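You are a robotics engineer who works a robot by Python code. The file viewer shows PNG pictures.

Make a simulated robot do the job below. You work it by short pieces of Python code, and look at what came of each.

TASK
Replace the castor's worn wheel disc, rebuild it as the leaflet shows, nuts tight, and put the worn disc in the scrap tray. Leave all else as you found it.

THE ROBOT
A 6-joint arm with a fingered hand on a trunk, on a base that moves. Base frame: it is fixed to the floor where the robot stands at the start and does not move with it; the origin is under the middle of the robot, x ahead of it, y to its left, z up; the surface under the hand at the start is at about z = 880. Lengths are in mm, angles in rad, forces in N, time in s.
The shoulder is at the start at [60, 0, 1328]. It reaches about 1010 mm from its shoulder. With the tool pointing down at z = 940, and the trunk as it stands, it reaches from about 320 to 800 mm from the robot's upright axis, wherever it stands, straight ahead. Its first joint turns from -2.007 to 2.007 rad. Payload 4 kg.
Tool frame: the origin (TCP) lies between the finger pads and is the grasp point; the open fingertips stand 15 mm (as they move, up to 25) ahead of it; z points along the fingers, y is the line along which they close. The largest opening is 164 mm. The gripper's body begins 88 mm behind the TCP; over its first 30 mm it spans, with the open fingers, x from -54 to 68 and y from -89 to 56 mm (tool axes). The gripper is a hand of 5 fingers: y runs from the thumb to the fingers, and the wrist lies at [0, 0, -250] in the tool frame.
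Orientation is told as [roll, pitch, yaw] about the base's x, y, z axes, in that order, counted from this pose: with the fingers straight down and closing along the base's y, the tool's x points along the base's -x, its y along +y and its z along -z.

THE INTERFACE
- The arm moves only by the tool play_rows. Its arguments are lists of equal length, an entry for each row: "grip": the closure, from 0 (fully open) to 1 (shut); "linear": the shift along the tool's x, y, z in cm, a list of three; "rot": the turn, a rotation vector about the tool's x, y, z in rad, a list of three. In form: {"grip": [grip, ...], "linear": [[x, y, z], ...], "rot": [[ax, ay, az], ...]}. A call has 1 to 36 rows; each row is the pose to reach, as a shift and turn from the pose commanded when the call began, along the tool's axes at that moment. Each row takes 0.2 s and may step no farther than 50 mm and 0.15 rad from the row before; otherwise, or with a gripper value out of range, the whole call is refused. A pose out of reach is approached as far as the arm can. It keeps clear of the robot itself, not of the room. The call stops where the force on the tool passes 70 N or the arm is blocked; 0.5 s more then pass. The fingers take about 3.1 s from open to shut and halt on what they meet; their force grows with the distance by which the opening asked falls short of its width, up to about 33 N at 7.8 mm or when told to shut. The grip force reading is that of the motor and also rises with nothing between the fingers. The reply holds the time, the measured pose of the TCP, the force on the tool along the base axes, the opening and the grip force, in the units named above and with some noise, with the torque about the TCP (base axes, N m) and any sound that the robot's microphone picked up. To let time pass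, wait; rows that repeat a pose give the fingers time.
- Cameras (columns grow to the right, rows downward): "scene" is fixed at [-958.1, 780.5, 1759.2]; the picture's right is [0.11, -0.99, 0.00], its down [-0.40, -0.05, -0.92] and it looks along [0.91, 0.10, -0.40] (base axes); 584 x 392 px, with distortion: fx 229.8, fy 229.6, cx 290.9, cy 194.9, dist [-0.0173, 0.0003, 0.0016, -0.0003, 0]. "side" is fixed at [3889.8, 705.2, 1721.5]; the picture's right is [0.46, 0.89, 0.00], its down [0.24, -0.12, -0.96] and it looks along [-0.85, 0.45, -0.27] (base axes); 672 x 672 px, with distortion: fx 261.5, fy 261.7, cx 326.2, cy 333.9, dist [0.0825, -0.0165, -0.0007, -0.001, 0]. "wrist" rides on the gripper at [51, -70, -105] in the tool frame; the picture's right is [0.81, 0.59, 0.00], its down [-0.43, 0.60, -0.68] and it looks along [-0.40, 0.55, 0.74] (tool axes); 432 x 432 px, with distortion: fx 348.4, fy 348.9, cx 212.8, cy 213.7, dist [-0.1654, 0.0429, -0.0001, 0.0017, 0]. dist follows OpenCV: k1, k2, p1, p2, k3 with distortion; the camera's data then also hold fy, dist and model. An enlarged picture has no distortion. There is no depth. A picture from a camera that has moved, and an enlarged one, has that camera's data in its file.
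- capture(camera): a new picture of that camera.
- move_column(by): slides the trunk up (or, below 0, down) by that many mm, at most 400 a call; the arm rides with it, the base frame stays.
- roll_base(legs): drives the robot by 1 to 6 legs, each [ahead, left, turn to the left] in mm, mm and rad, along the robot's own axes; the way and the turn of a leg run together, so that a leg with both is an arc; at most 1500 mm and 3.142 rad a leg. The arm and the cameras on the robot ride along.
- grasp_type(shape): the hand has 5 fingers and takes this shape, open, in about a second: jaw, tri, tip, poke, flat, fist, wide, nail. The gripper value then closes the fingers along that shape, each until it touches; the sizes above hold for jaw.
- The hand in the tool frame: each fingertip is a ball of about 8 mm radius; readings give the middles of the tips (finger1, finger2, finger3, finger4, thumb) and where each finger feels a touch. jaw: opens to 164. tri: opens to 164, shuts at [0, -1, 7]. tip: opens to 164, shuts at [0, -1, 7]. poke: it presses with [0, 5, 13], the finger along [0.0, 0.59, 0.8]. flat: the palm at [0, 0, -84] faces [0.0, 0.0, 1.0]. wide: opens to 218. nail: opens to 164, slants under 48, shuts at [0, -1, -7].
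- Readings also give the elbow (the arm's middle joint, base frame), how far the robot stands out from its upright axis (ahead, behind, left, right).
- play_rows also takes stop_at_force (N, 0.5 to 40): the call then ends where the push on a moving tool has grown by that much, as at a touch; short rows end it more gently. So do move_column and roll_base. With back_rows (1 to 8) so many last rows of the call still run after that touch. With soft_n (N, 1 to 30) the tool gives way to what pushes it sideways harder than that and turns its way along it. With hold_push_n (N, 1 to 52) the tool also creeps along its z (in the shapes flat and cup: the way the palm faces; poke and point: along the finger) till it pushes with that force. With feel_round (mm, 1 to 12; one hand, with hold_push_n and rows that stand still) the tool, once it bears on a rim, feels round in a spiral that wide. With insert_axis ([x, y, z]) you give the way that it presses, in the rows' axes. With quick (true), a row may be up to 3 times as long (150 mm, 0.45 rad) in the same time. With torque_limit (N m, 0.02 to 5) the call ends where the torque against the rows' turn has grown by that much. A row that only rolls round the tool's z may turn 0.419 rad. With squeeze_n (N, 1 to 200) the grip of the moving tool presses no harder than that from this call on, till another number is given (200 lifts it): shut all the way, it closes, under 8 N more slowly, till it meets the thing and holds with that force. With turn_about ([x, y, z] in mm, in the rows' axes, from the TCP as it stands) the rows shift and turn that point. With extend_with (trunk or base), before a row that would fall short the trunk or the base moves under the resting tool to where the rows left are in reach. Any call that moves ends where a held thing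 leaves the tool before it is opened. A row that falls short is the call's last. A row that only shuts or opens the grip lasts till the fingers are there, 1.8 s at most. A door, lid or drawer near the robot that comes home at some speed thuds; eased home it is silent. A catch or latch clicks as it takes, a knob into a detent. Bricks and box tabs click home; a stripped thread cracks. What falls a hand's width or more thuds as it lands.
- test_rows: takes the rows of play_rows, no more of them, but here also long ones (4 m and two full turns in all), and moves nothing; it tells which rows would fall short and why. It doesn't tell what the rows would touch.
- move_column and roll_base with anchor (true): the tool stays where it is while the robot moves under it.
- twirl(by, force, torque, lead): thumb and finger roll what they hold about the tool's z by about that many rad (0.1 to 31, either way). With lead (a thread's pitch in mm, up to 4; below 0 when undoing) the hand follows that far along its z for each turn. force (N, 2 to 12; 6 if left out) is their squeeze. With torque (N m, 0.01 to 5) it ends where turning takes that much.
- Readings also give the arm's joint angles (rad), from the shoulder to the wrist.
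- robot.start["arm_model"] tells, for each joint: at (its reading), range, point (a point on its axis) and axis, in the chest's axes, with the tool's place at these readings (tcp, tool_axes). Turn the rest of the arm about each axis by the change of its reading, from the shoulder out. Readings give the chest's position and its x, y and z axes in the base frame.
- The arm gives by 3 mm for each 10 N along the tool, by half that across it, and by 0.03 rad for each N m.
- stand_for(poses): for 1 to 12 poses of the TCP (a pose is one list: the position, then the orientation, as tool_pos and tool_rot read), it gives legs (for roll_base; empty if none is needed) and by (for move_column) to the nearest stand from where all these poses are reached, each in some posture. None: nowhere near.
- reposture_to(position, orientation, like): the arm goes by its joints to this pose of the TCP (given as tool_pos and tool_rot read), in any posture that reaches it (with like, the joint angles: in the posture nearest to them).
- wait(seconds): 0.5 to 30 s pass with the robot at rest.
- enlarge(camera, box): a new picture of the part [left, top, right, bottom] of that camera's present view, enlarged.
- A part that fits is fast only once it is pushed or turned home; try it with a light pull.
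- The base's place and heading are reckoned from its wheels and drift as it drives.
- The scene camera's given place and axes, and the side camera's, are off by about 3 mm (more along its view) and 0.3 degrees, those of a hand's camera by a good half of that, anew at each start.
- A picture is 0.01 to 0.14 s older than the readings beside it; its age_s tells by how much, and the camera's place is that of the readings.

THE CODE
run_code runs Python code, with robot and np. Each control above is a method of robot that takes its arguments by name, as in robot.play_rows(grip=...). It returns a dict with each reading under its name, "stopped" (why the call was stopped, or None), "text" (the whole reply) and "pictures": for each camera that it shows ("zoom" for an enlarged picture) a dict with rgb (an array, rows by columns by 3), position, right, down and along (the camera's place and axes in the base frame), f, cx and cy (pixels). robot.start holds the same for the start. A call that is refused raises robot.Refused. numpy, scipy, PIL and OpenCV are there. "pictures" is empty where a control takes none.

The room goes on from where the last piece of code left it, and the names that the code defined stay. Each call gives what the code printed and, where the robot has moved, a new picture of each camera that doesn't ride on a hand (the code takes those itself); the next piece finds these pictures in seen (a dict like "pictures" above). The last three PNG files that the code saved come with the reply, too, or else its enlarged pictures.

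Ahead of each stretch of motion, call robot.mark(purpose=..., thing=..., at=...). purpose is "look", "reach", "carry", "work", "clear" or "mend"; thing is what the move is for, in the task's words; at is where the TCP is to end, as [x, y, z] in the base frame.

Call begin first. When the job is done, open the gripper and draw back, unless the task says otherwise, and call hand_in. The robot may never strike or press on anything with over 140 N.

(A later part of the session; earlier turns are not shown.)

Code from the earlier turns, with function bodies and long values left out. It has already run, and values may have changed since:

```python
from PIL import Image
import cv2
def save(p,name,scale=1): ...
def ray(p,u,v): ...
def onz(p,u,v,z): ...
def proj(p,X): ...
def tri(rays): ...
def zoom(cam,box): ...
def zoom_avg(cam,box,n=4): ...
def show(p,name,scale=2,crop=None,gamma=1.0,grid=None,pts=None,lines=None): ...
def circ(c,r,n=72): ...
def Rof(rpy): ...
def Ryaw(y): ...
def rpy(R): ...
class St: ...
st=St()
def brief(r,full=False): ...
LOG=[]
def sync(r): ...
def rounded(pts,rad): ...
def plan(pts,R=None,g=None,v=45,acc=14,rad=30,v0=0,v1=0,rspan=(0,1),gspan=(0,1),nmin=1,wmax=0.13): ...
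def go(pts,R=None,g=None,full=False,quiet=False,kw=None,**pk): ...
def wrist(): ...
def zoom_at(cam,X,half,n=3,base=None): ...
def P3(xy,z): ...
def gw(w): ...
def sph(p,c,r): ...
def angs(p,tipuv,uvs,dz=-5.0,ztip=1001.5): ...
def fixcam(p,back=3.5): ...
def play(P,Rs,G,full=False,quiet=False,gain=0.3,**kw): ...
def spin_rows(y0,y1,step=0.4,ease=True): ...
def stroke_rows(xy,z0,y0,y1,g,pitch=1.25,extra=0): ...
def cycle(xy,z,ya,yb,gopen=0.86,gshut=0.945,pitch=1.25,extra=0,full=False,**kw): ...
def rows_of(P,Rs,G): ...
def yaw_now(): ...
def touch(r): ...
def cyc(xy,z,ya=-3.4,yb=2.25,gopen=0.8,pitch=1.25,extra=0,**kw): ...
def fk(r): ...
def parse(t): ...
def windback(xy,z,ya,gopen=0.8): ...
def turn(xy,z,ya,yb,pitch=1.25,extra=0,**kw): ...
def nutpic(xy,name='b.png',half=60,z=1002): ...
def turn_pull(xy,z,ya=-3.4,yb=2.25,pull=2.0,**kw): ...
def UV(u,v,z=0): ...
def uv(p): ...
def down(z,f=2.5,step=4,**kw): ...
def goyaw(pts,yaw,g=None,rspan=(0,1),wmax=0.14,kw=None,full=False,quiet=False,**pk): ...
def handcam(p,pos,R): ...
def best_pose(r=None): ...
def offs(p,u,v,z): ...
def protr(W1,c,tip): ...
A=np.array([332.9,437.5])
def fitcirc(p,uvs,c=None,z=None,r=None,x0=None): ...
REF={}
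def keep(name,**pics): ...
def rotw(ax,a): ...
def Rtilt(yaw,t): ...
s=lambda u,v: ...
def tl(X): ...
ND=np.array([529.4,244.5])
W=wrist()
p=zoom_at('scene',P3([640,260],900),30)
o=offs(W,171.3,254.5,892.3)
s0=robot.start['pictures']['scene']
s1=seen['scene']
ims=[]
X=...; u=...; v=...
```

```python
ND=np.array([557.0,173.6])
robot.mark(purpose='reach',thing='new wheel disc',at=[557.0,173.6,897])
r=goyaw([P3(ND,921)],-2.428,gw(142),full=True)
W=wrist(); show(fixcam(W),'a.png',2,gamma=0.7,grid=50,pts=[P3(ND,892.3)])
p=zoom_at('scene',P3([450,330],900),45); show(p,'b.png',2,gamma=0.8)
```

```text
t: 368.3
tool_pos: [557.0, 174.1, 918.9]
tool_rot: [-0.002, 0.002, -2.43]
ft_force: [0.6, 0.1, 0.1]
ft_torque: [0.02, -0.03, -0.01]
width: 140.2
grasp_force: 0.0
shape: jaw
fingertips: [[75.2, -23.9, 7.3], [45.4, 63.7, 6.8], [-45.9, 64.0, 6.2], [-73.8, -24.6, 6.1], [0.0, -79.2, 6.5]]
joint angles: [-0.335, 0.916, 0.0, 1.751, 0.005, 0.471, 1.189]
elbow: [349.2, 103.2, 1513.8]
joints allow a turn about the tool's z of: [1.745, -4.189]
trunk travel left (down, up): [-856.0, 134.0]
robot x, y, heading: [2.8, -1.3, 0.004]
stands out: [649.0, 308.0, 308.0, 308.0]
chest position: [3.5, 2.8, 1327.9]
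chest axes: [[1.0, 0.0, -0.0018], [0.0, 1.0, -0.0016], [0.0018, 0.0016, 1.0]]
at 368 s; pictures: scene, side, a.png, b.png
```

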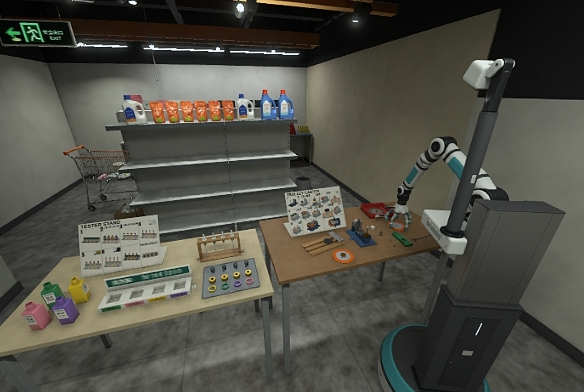

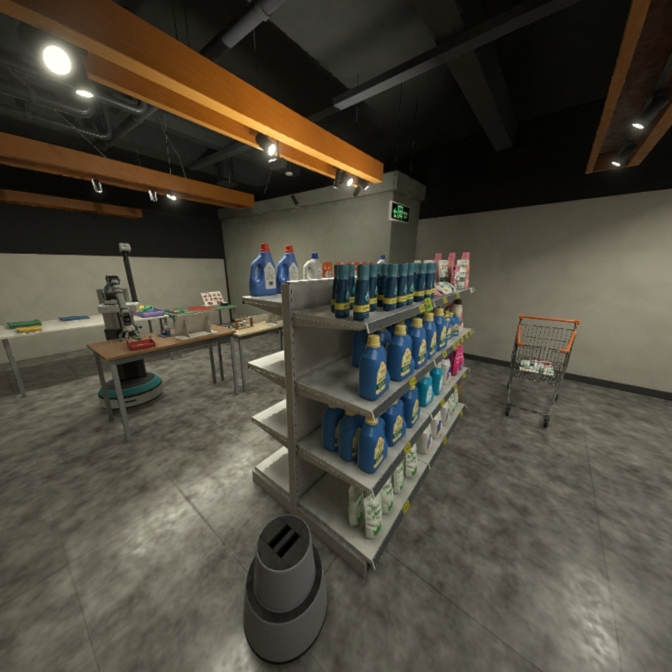

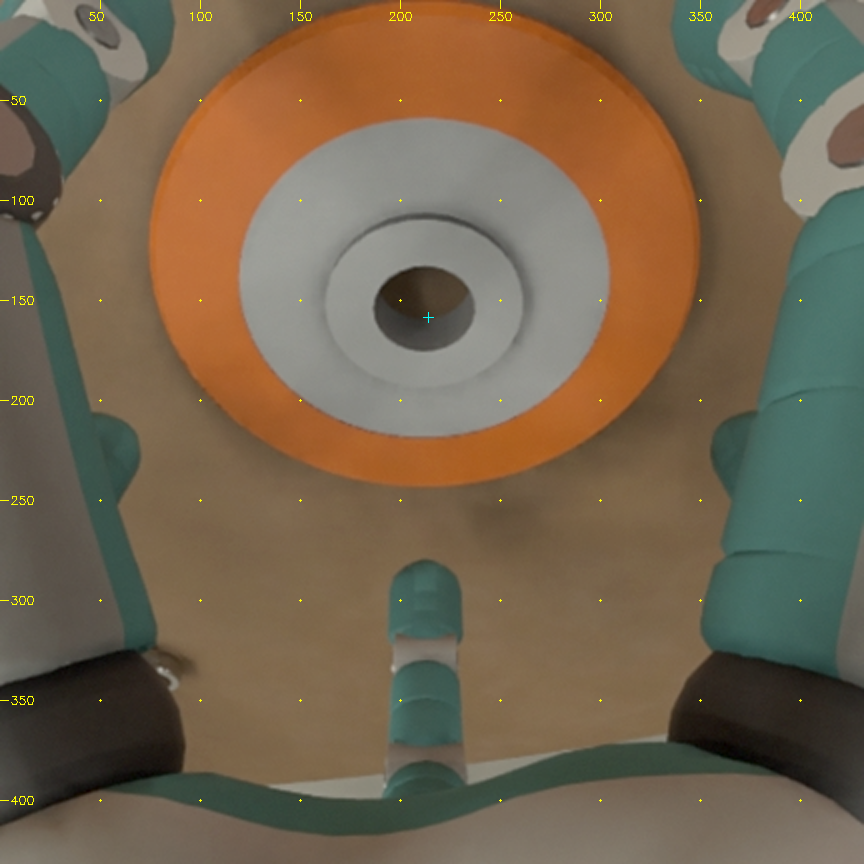

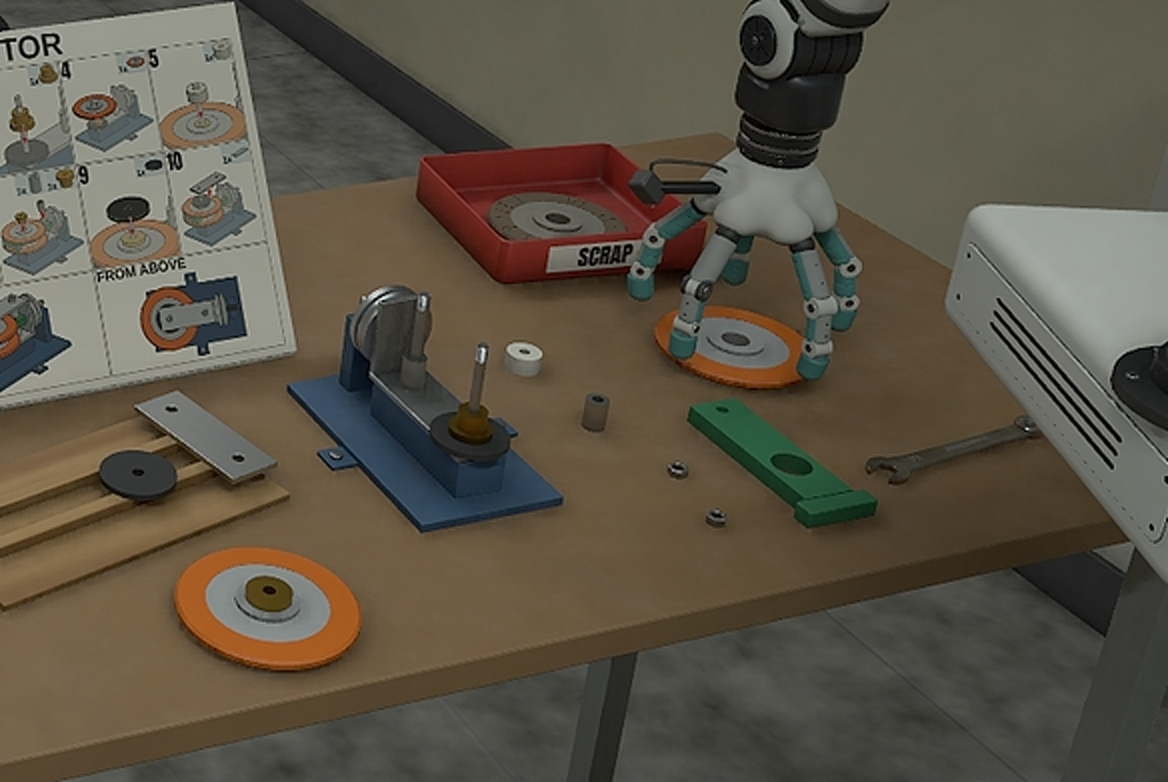

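```python
o=offs(W,212,153.8,892.3); print(o)
q=st.p[:2]+0.8*o
P=[P3(q,z) for z in [915,909,904,900,897,894.5]]
r=play(P,[st.R]*len(P),[st.g]*len(P),stop_at_force=3)
print(st.p)
r=play([st.p.copy()],[st.R],[1.0],squeeze_n=14,full=True)
W=wrist(); keep('ndisc_grip',w=W); show(W,'a.png',2,gamma=0.7,grid=50)
```

```text
[-0.46  1.43]
t 369.9 pos [555.9, 173.2, 894.1] rot [-0.002, 0.002, -2.428] F [0.3, 1.6, -0.3] T [-0.06, -0.02, 0.01] w 140.3 gf 0.0 stop None
[556.4124 174.3858 894.38  ]
t: 370.6
tool_pos: [555.9, 173.2, 894.3]
tool_rot: [-0.001, 0.002, -2.428]
ft_force: [-0.1, -0.3, 1.0]
mean force: [0.01, -0.05, 0.84]
ft_torque: [-0.04, -0.01, 0.02]
width: 130.4
grasp_force: 0.0
shape: jaw
fingertips: [[67.1, -22.1, 6.0], [44.1, 59.8, 7.0], [-42.7, 59.4, 6.6], [-65.9, -21.2, 6.7], [0.8, -72.7, 6.7]]
touch: [-, [44.5, 63.2, 14.7], [-45.9, 60.2, 14.9], [-66.1, -20.5, 11.6], -]
joint angles: [-0.335, 0.974, 0.0, 1.721, 0.0, 0.442, 1.192]
elbow: [355.7, 103.7, 1494.2]
joints allow a turn about the tool's z of: [1.745, -4.189]
trunk travel left (down, up): [-856.0, 134.0]
robot x, y, heading: [2.8, -1.3, 0.004]
stands out: [647.0, 308.0, 308.0, 308.0]
chest position: [3.4, 2.7, 1327.9]
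chest axes: [[1.0, 0.0, -0.0017], [0.0, 1.0, -0.0016], [0.0017, 0.0016, 1.0]]
at 371 s; pictures: scene, side, a.png
```

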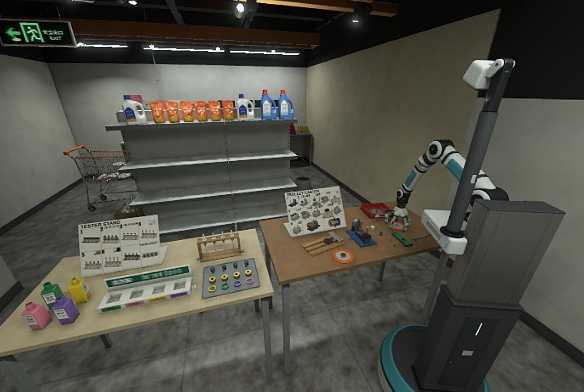

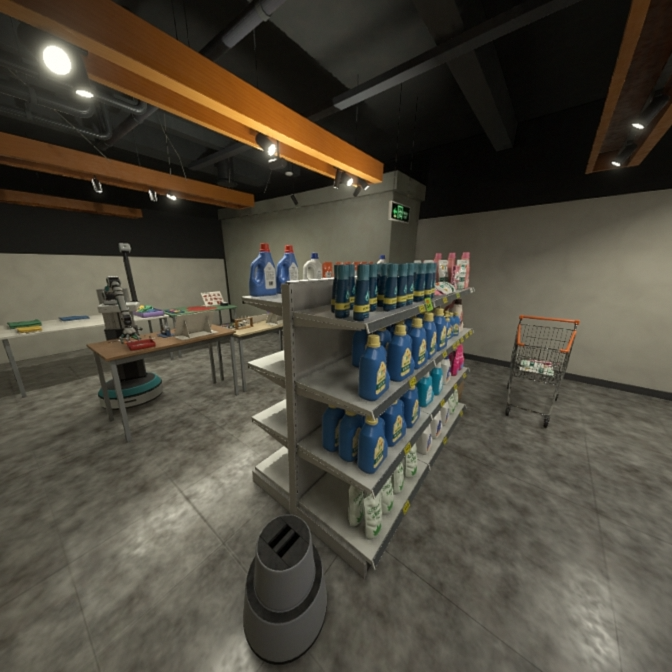

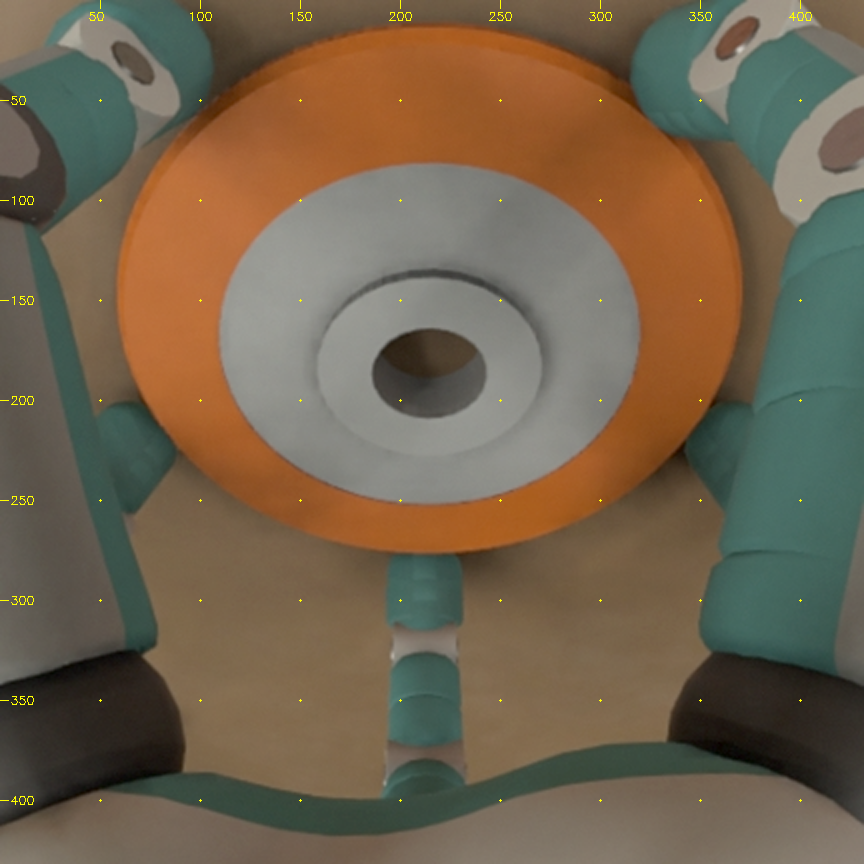

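```python
q=st.p+np.array([0,0,0.8])
r=play([q]*4,[st.R]*4,[1.0]*4,squeeze_n=14,full=True,gain=0)
W=wrist(); keep('ndisc_grip',w=W); show(W,'a.png',2,gamma=0.7,grid=50)
```

```text
t: 371.9
tool_pos: [557.4, 174.4, 894.8]
tool_rot: [-0.002, 0.0, -2.428]
ft_force: [1.1, -0.1, 0.2]
mean force: [-0.2, -0.65, 0.94]
ft_torque: [-0.06, 0.02, 0.01]
width: 117.0
grasp_force: 14.2
shape: jaw
fingertips: [[63.3, -21.1, 6.1], [39.3, 54.1, 5.7], [-38.9, 53.0, 5.5], [-64.5, -21.0, 5.6], [0.2, -67.8, 6.5]]
touch: [[58.9, -20.3, 6.3], [36.4, 50.8, 6.8], [-36.9, 48.8, 6.0], [-59.6, -19.9, 5.8], [0.3, -62.9, 7.2]]
joint angles: [-0.337, 0.974, 0.0, 1.719, 0.002, 0.447, 1.19]
elbow: [354.6, 104.6, 1490.7]
joints allow a turn about the tool's z of: [1.745, -4.189]
trunk travel left (down, up): [-856.0, 134.0]
robot x, y, heading: [2.8, -1.3, 0.004]
stands out: [646.0, 308.0, 308.0, 308.0]
chest position: [3.5, 2.7, 1327.9]
chest axes: [[1.0, 0.0, -0.0018], [0.0, 1.0, -0.0016], [0.0018, 0.0016, 1.0]]
at 372 s; pictures: scene, side, a.png
```

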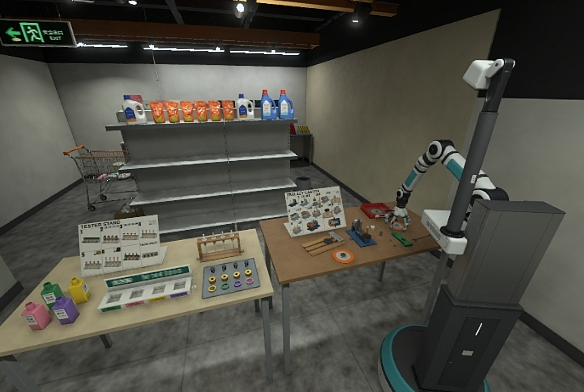

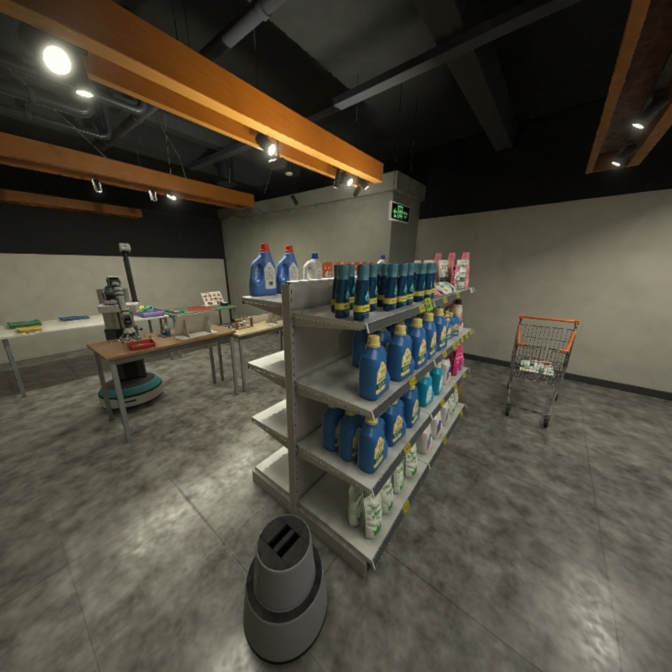

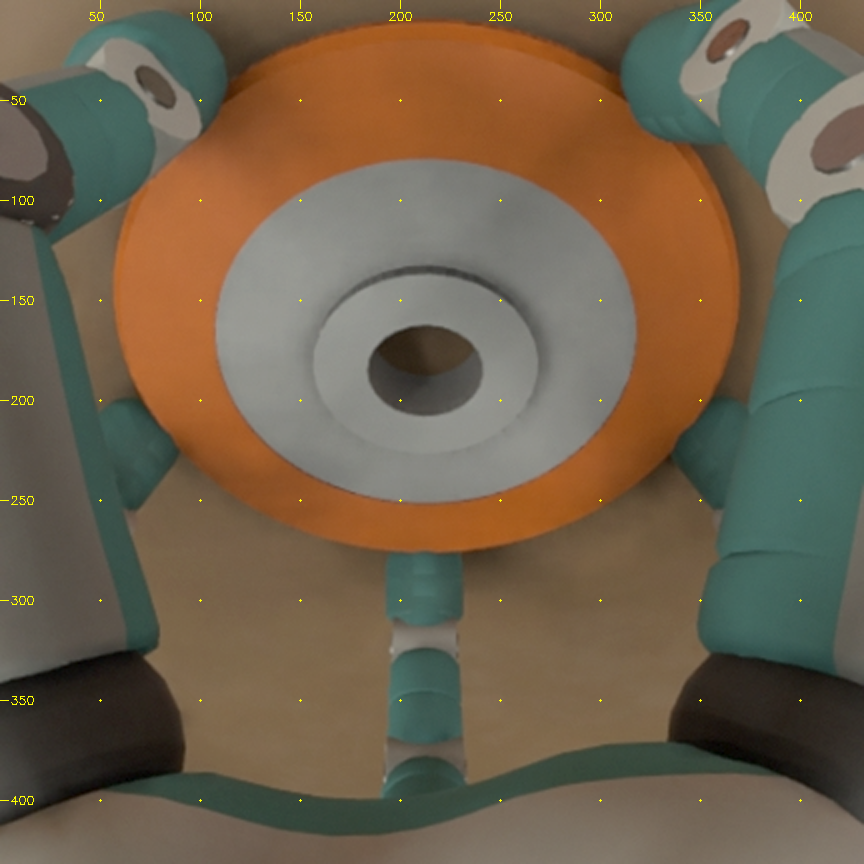

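```python
robot.mark(purpose='carry',thing='new wheel disc',at=[332.5,437,949])
AC=np.array([332.3,437.0])
r=go([P3(st.p,930),P3(0.75*st.p[:2]+0.25*AC,1058),P3(AC,1058),P3(AC,1030)],Ryaw(-2.428),1.0,rad=35,v=42,acc=12,full=True)
W=wrist(); show(fixcam(W),'a.png',2,gamma=0.7,grid=50)
W1=nutpic(A,'b.png',70,1010)
```

```text
t: 375.2
tool_pos: [333.9, 437.4, 1031.2]
tool_rot: [0.0, -0.002, -2.428]
ft_force: [-0.7, 0.0, -1.4]
ft_torque: [-0.01, 0.01, 0.01]
width: 117.1
grasp_force: 14.3
shape: jaw
fingertips: [[63.3, -21.1, 6.1], [39.3, 54.1, 5.7], [-38.9, 53.0, 5.5], [-64.5, -21.0, 5.6], [0.2, -67.8, 6.5]]
touch: [[59.3, -19.3, 6.0], [35.7, 49.8, 6.8], [-37.1, 48.7, 6.2], [-58.9, -18.0, 6.1], [-1.0, -62.8, 7.6]]
joint angles: [-1.009, 0.648, 0.0, 1.864, 0.002, 0.63, 1.866]
elbow: [189.4, 202.3, 1585.8]
joints allow a turn about the tool's z of: [1.047, -4.887]
trunk travel left (down, up): [-856.0, 134.0]
robot x, y, heading: [2.8, -1.3, 0.004]
stands out: [423.0, 308.0, 555.0, 308.0]
chest position: [2.1, 4.3, 1328.3]
chest axes: [[1.0, 0.0, -0.0009], [0.0, 1.0, -0.0028], [0.0009, 0.0028, 1.0]]
at 375 s; pictures: scene, side, a.png, b.png
```

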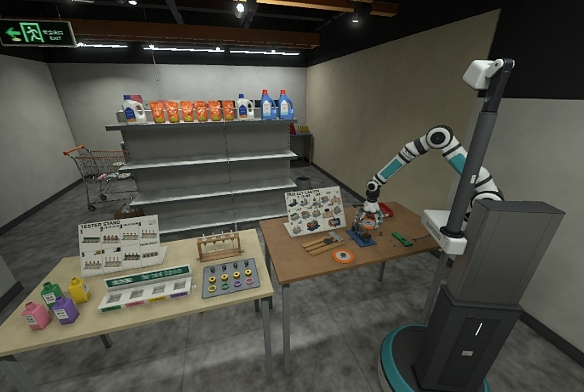

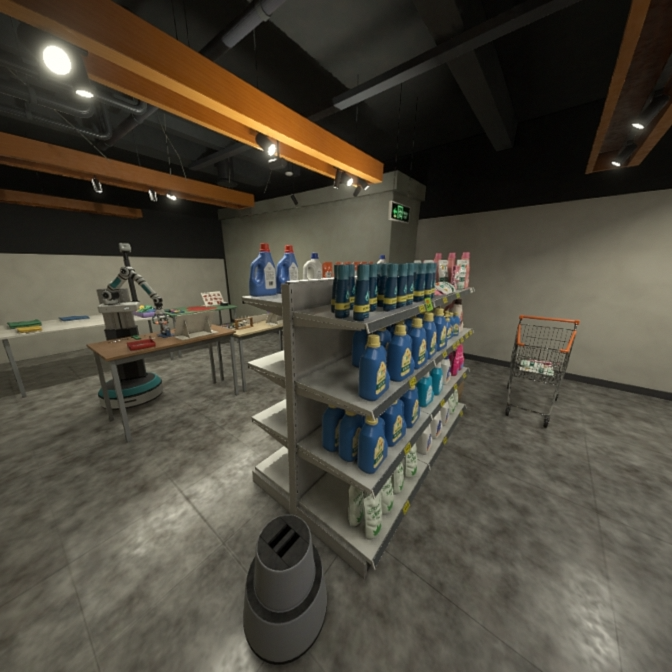

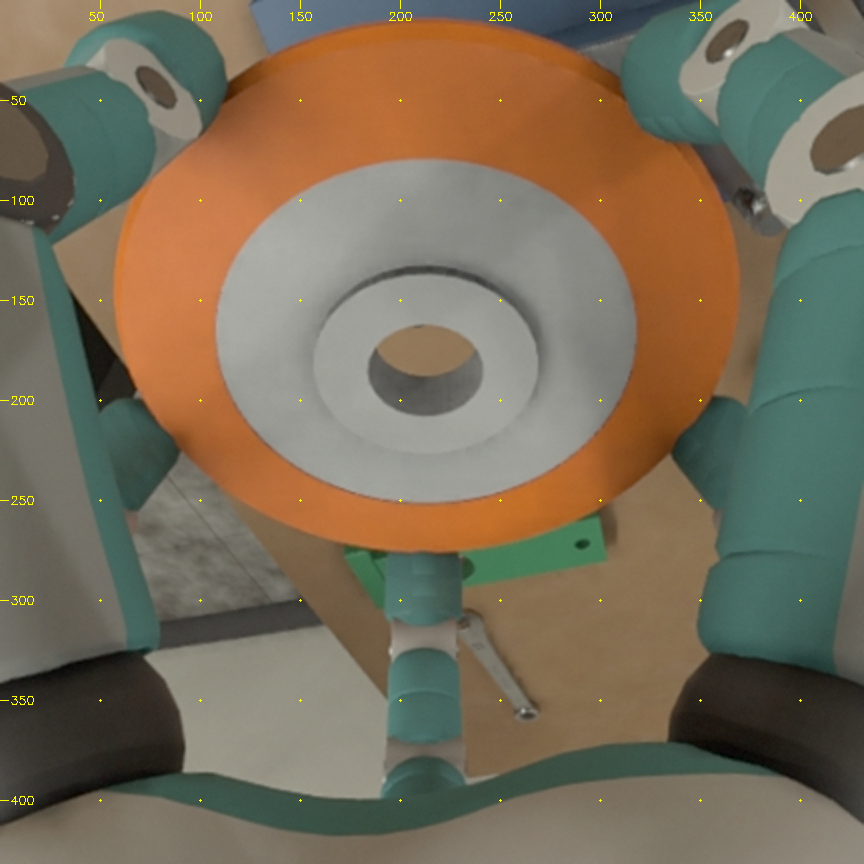

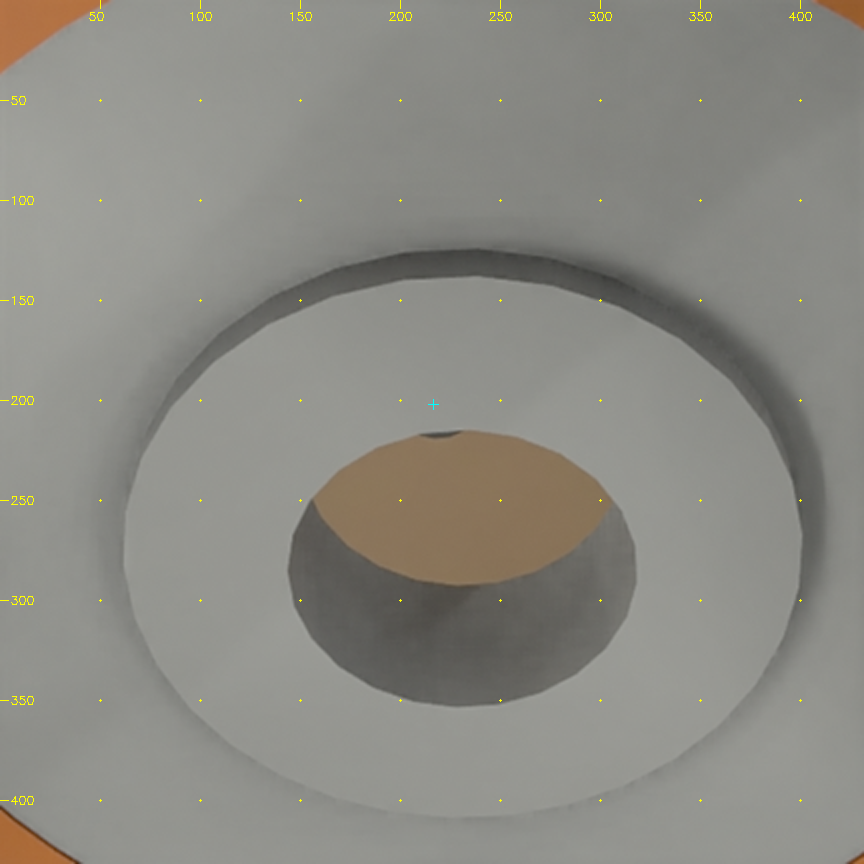

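```python
q=st.p[:2]+np.array([-0.8,0.2])
P=[P3(q,z) for z in [1025,1019,1013,1005,995,985,976,970]]
r=play(P,[st.R]*len(P),[1.0]*len(P),stop_at_force=3)
W=wrist(); keep('ndisc_mid',w=W); show(fixcam(W),'a.png',2,gamma=0.7,grid=50)
W1=zoom_avg('wrist',[152,140,272,260],3); show(W1,'b.png',2,gamma=0.7,grid=50)
W2=zoom_at('scene',P3(A,955),12); show(W2,'c.png',2,gamma=0.7)
```

```text
t 378.1 pos [331.4, 437.2, 971.1] rot [0.0, -0.002, -2.428] F [0.2, 0.2, -1.7] T [0.04, 0.02, 0.02] w 117.1 gf 14.2 stop None
at 378 s; pictures: scene, side, a.png, b.png, c.png
```

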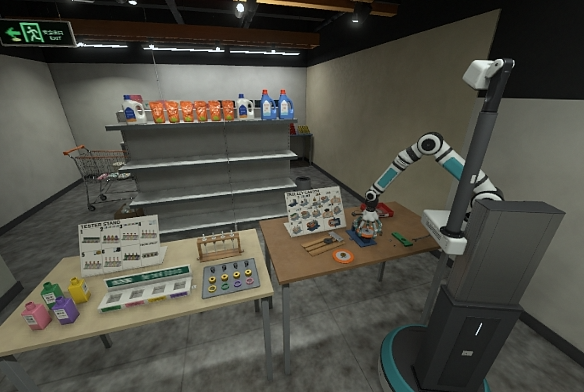

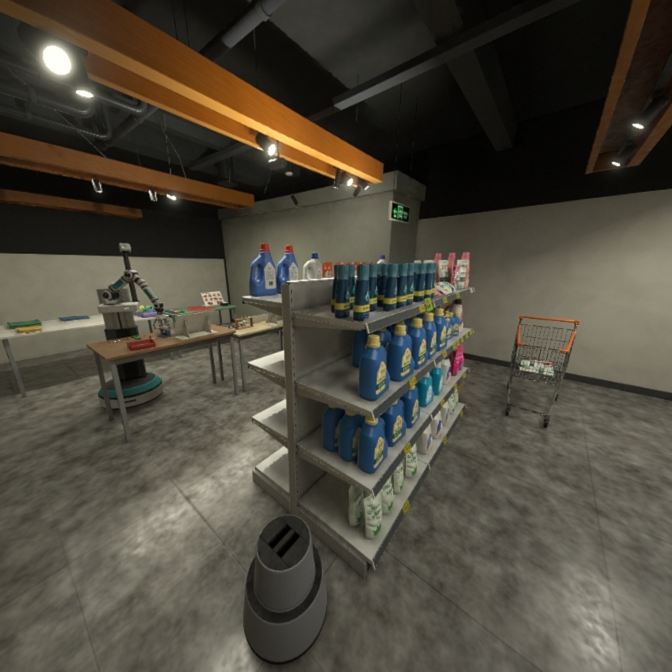

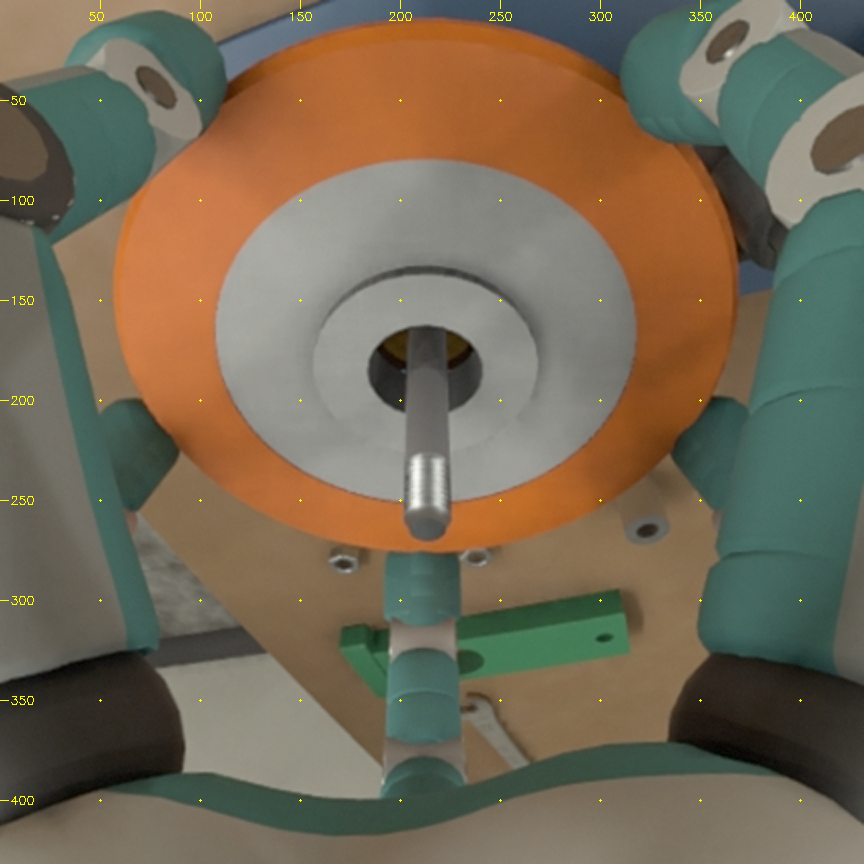

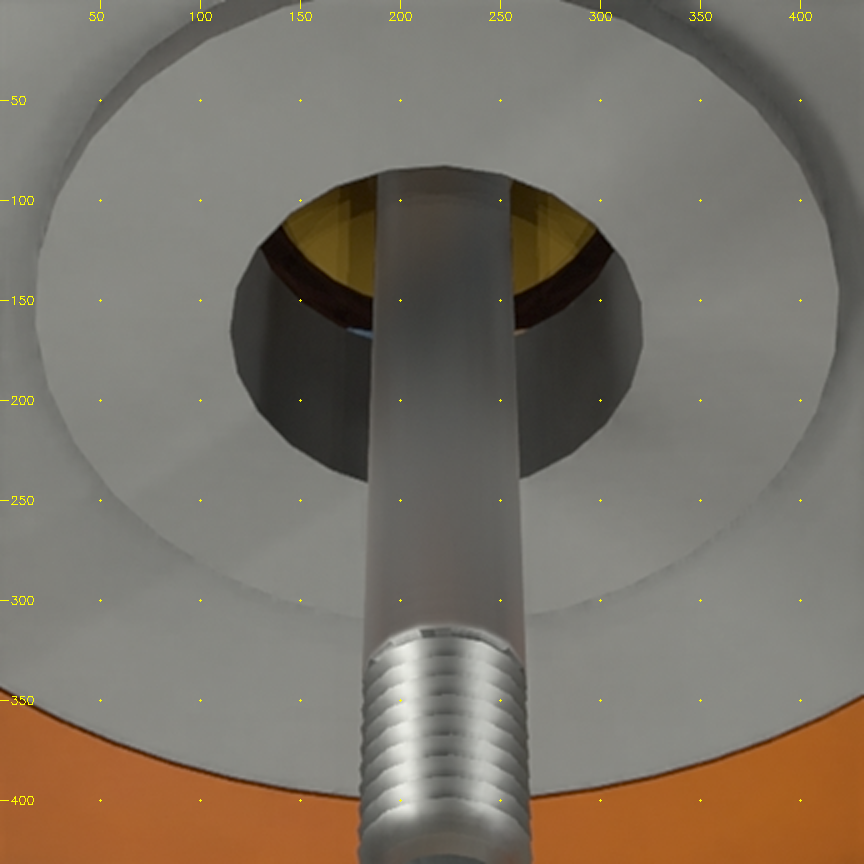

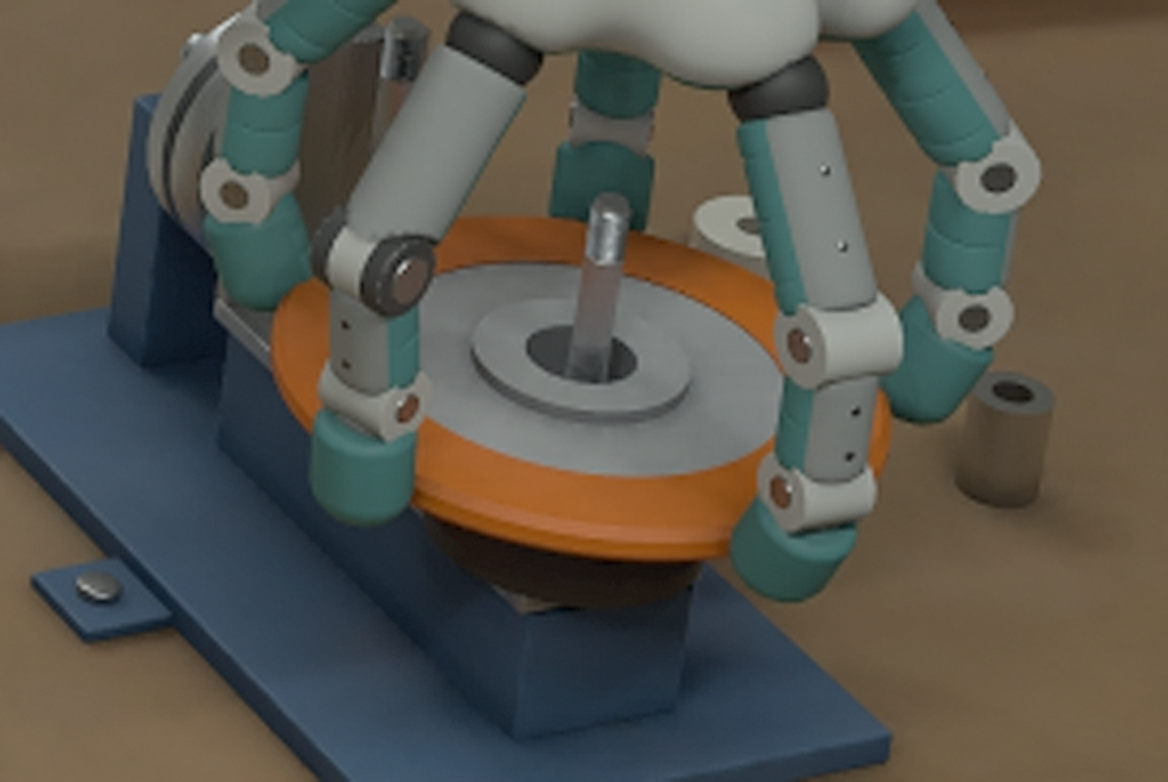

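```python
pos,R=best_pose(); print(pos)
H=handcam(W1,pos,R)
bore=[(115.5,165),(118,147),(130,123),(141,111),(160,97),(190,86),(222,83),(256,90),(283,104),(306,125),(320,151),(321,174),(315,196),(300,216),(280,231),(262,239),(183,240),(160,231),(130,206),(119,187)]
print('bore',fitcirc(H,bore,r=11.7,x0=968), fitcirc(H,bore,z=pos[2]-2.5))
W3=zoom_avg('wrist',[183,232,243,292],3); show(W3,'b.png',2,gamma=0.7,grid=50)
print(offs(W,213.5,262,1004.3)+pos[:2])
# same for the worn disc as it sat on the bush
```

```text
[332.51887889 438.06483653 971.2815655 ]
bore (array([332.41, 438.51]), 967.56, 11.7, 0.23) (array([332.33, 439.47]), 968.78, 11.57, 0.23)
[333.01887889 435.76483653]
at 378 s; pictures: b.png
```

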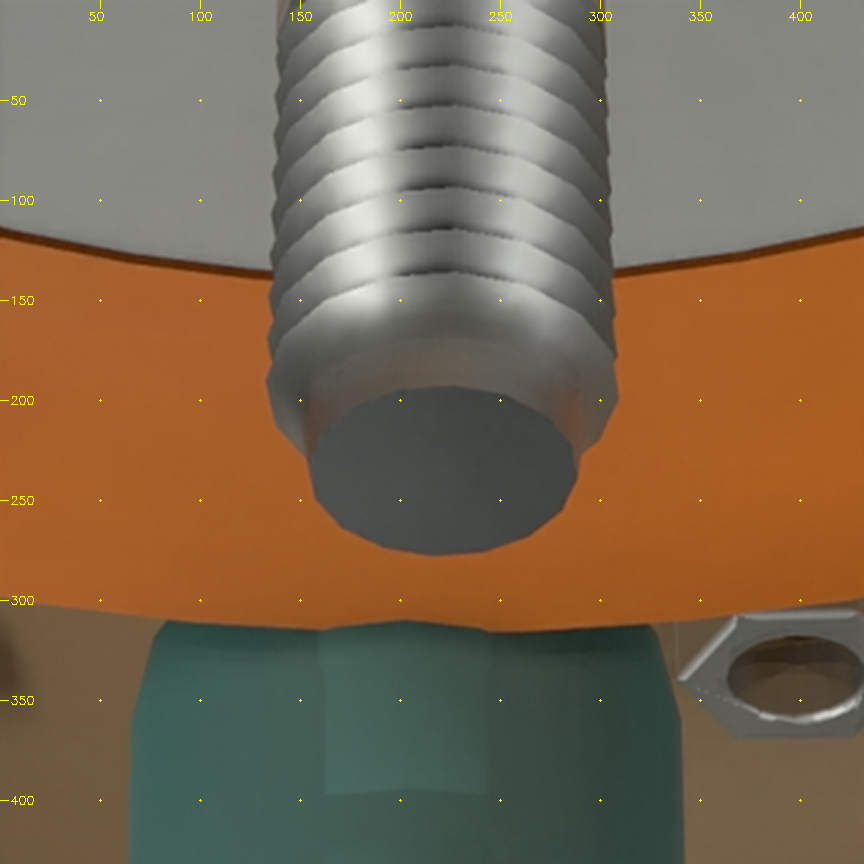

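```python
q=st.p[:2]+np.array([0.6,-1.9])
P=[P3(q,z) for z in [968,965,962.5,960,957,954,951,948.5,946.5,945]]
r=play(P,[st.R]*len(P),[1.0]*len(P),stop_at_force=3,full=True)
W=wrist(); show(fixcam(W),'a.png',2,gamma=0.7,grid=50)
W1=zoom_avg('wrist',[152,140,272,260],3); show(W1,'b.png',2,gamma=0.7,grid=50)
W2=zoom_at('scene',P3(A,955),12); show(W2,'c.png',2,gamma=0.7)
```

```text
t: 380.4
tool_pos: [334.0, 436.6, 950.9]
tool_rot: [-0.002, -0.002, -2.428]
ft_force: [-0.5, -0.2, 0.8]
ft_torque: [0.01, -0.02, 0.02]
width: 116.3
grasp_force: 14.1
shape: jaw
fingertips: [[63.3, -21.1, 6.1], [39.8, 53.9, 7.1], [-38.9, 53.0, 5.5], [-64.5, -21.0, 5.6], [0.3, -66.9, 7.1]]
touch: [[58.7, -19.0, 5.8], [35.5, 49.4, 7.1], [-37.5, 49.5, 5.9], [-59.0, -18.1, 6.1], [-0.6, -62.4, 7.1]]
joint angles: [-1.009, 0.822, 0.0, 1.822, 0.005, 0.496, 1.861]
elbow: [213.2, 242.1, 1538.9]
joints allow a turn about the tool's z of: [1.047, -4.887]
trunk travel left (down, up): [-856.0, 134.0]
robot x, y, heading: [2.8, -1.3, 0.004]
stands out: [422.0, 308.0, 554.0, 308.0]
chest position: [2.0, 4.1, 1328.3]
chest axes: [[1.0, 0.0, -0.0008], [0.0, 1.0, -0.0027], [0.0008, 0.0027, 1.0]]
stopped in row 9: the force on the tool changed by as much as was asked; the commanded pose now lies on the row's line, as far along as the tool got
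at 380 s; pictures: scene, side, a.png, b.png, c.png
```

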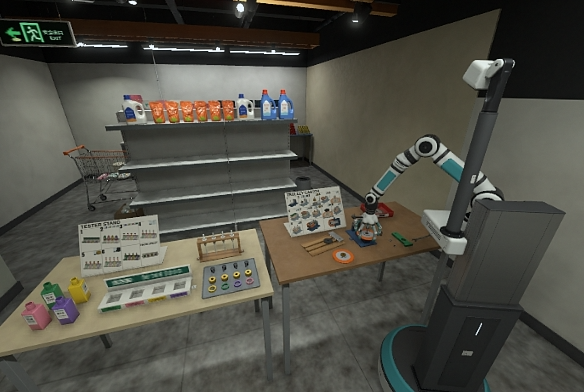

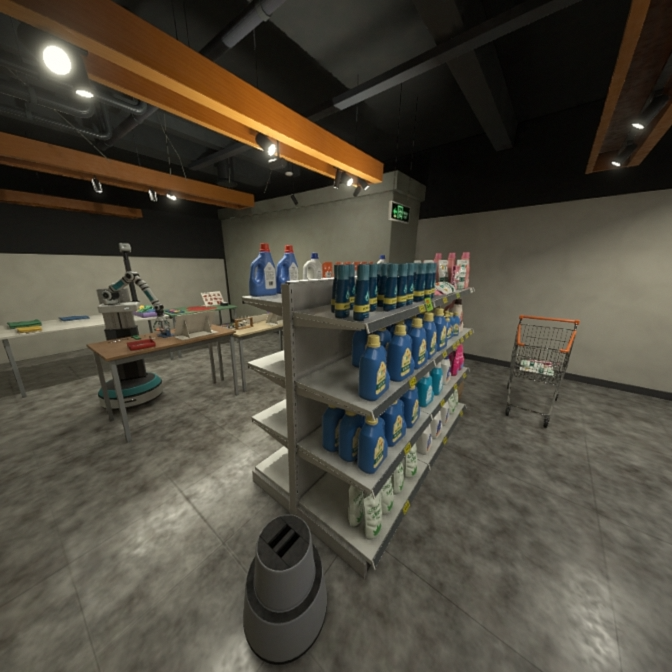

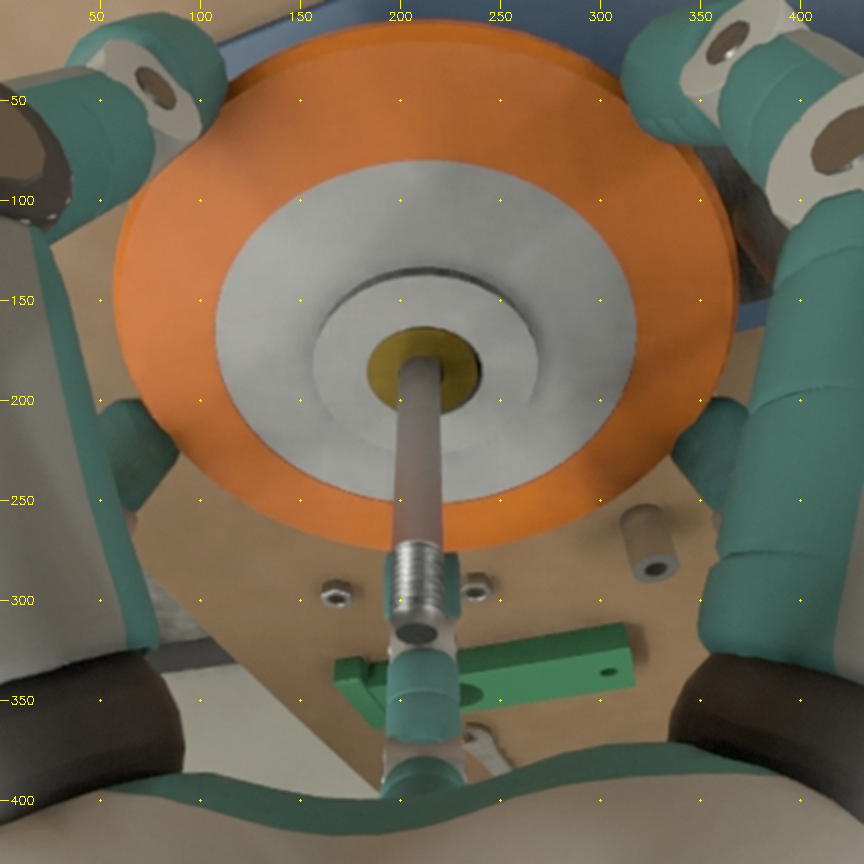

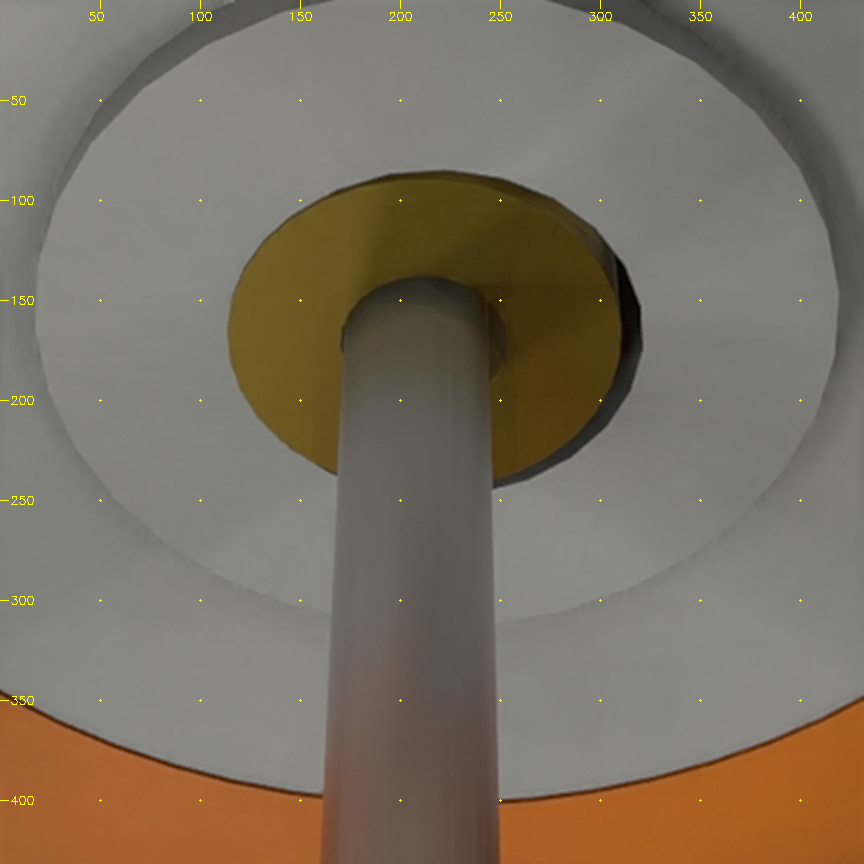

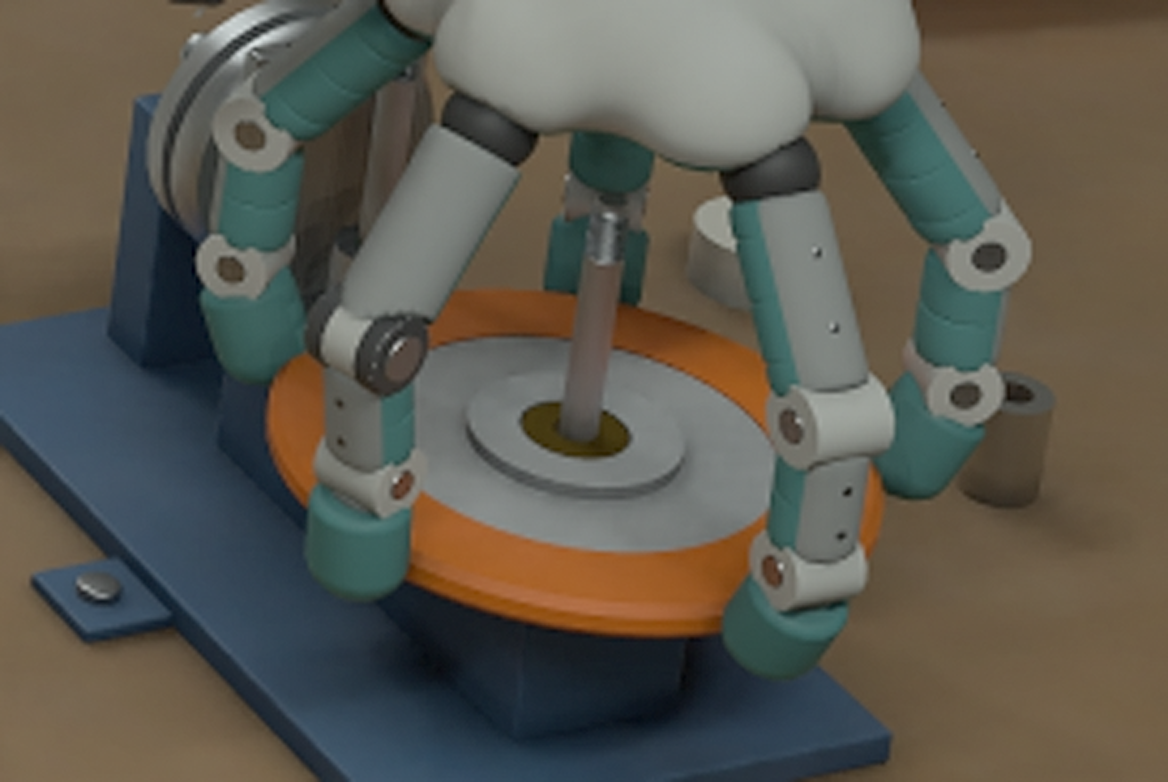

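```python
keep('ndisc_seated',w=W)
robot.mark(purpose='clear',thing='new wheel disc',at=P3(st.p,1040).tolist())
r=play([st.p.copy()]*2,[st.R]*2,[gw(136)]*2,gain=0)
r=go([P3(st.p,1045)],None,gw(145),v=30,acc=10,gspan=(0.5,1))
r=robot.grasp_type(shape='tri'); st.last=r; st.g=0
SP=REF['spacer_rest_open']['cmd'][:2]
robot.mark(purpose='reach',thing='white spacer',at=P3(SP,896).tolist())
P,Rs,G=plan([P3(SP,1045),P3(SP,925)],Ryaw(-2.85),gw(46),v=32,acc=10,rad=60,rspan=(0.1,0.9))
r=play(P,Rs,[gw(46)]*len(P),full=True)
W=wrist(); show(fixcam(W),'a.png',2,gamma=0.7,grid=50,pts=[P3(SP,894.5)])
show(REF['spacer_rest_open']['w'],'b.png',2,gamma=0.7,grid=50)
W2=zoom_at('scene',P3([450,330],900),45); show(W2,'c.png',2,gamma=0.8)
```

```text
t 382.0 pos [334.1, 436.6, 950.7] rot [0.0, -0.002, -2.428] F [-0.2, 0.0, -0.8] T [0.0, 0.01, -0.02] w 135.3 gf 0.0 stop None
t 383.9 pos [333.3, 439.5, 1045.6] rot [0.0, -0.002, -2.428] F [-0.6, 0.4, 0.2] T [-0.02, -0.01, -0.02] w 143.9 gf 0.0 stop None
t: 387.9
tool_pos: [515.2, 351.0, 924.7]
tool_rot: [0.001, 0.0, -2.85]
ft_force: [0.4, 0.6, -0.3]
ft_torque: [0.0, 0.0, 0.01]
width: 46.3
grasp_force: 0.1
shape: tri
fingertips: [[109.1, -35.3, -6.9], [18.3, 25.6, 6.9], [-18.0, 25.0, 5.2], [-110.9, -35.7, -7.9], [0.5, -30.9, 6.5]]
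joint angles: [-0.656, 0.981, 0.0, 1.569, 0.0, 0.588, 1.936]
elbow: [307.4, 191.9, 1489.3]
joints allow a turn about the tool's z of: [1.047, -4.887]
trunk travel left (down, up): [-856.0, 134.0]
robot x, y, heading: [2.8, -1.3, 0.004]
stands out: [623.0, 308.0, 462.0, 308.0]
chest position: [2.0, 2.5, 1326.8]
chest axes: [[1.0, 0.0, -0.0016], [0.0, 1.0, -0.0024], [0.0016, 0.0024, 1.0]]
at 388 s; pictures: scene, side, a.png, b.png, c.png
```

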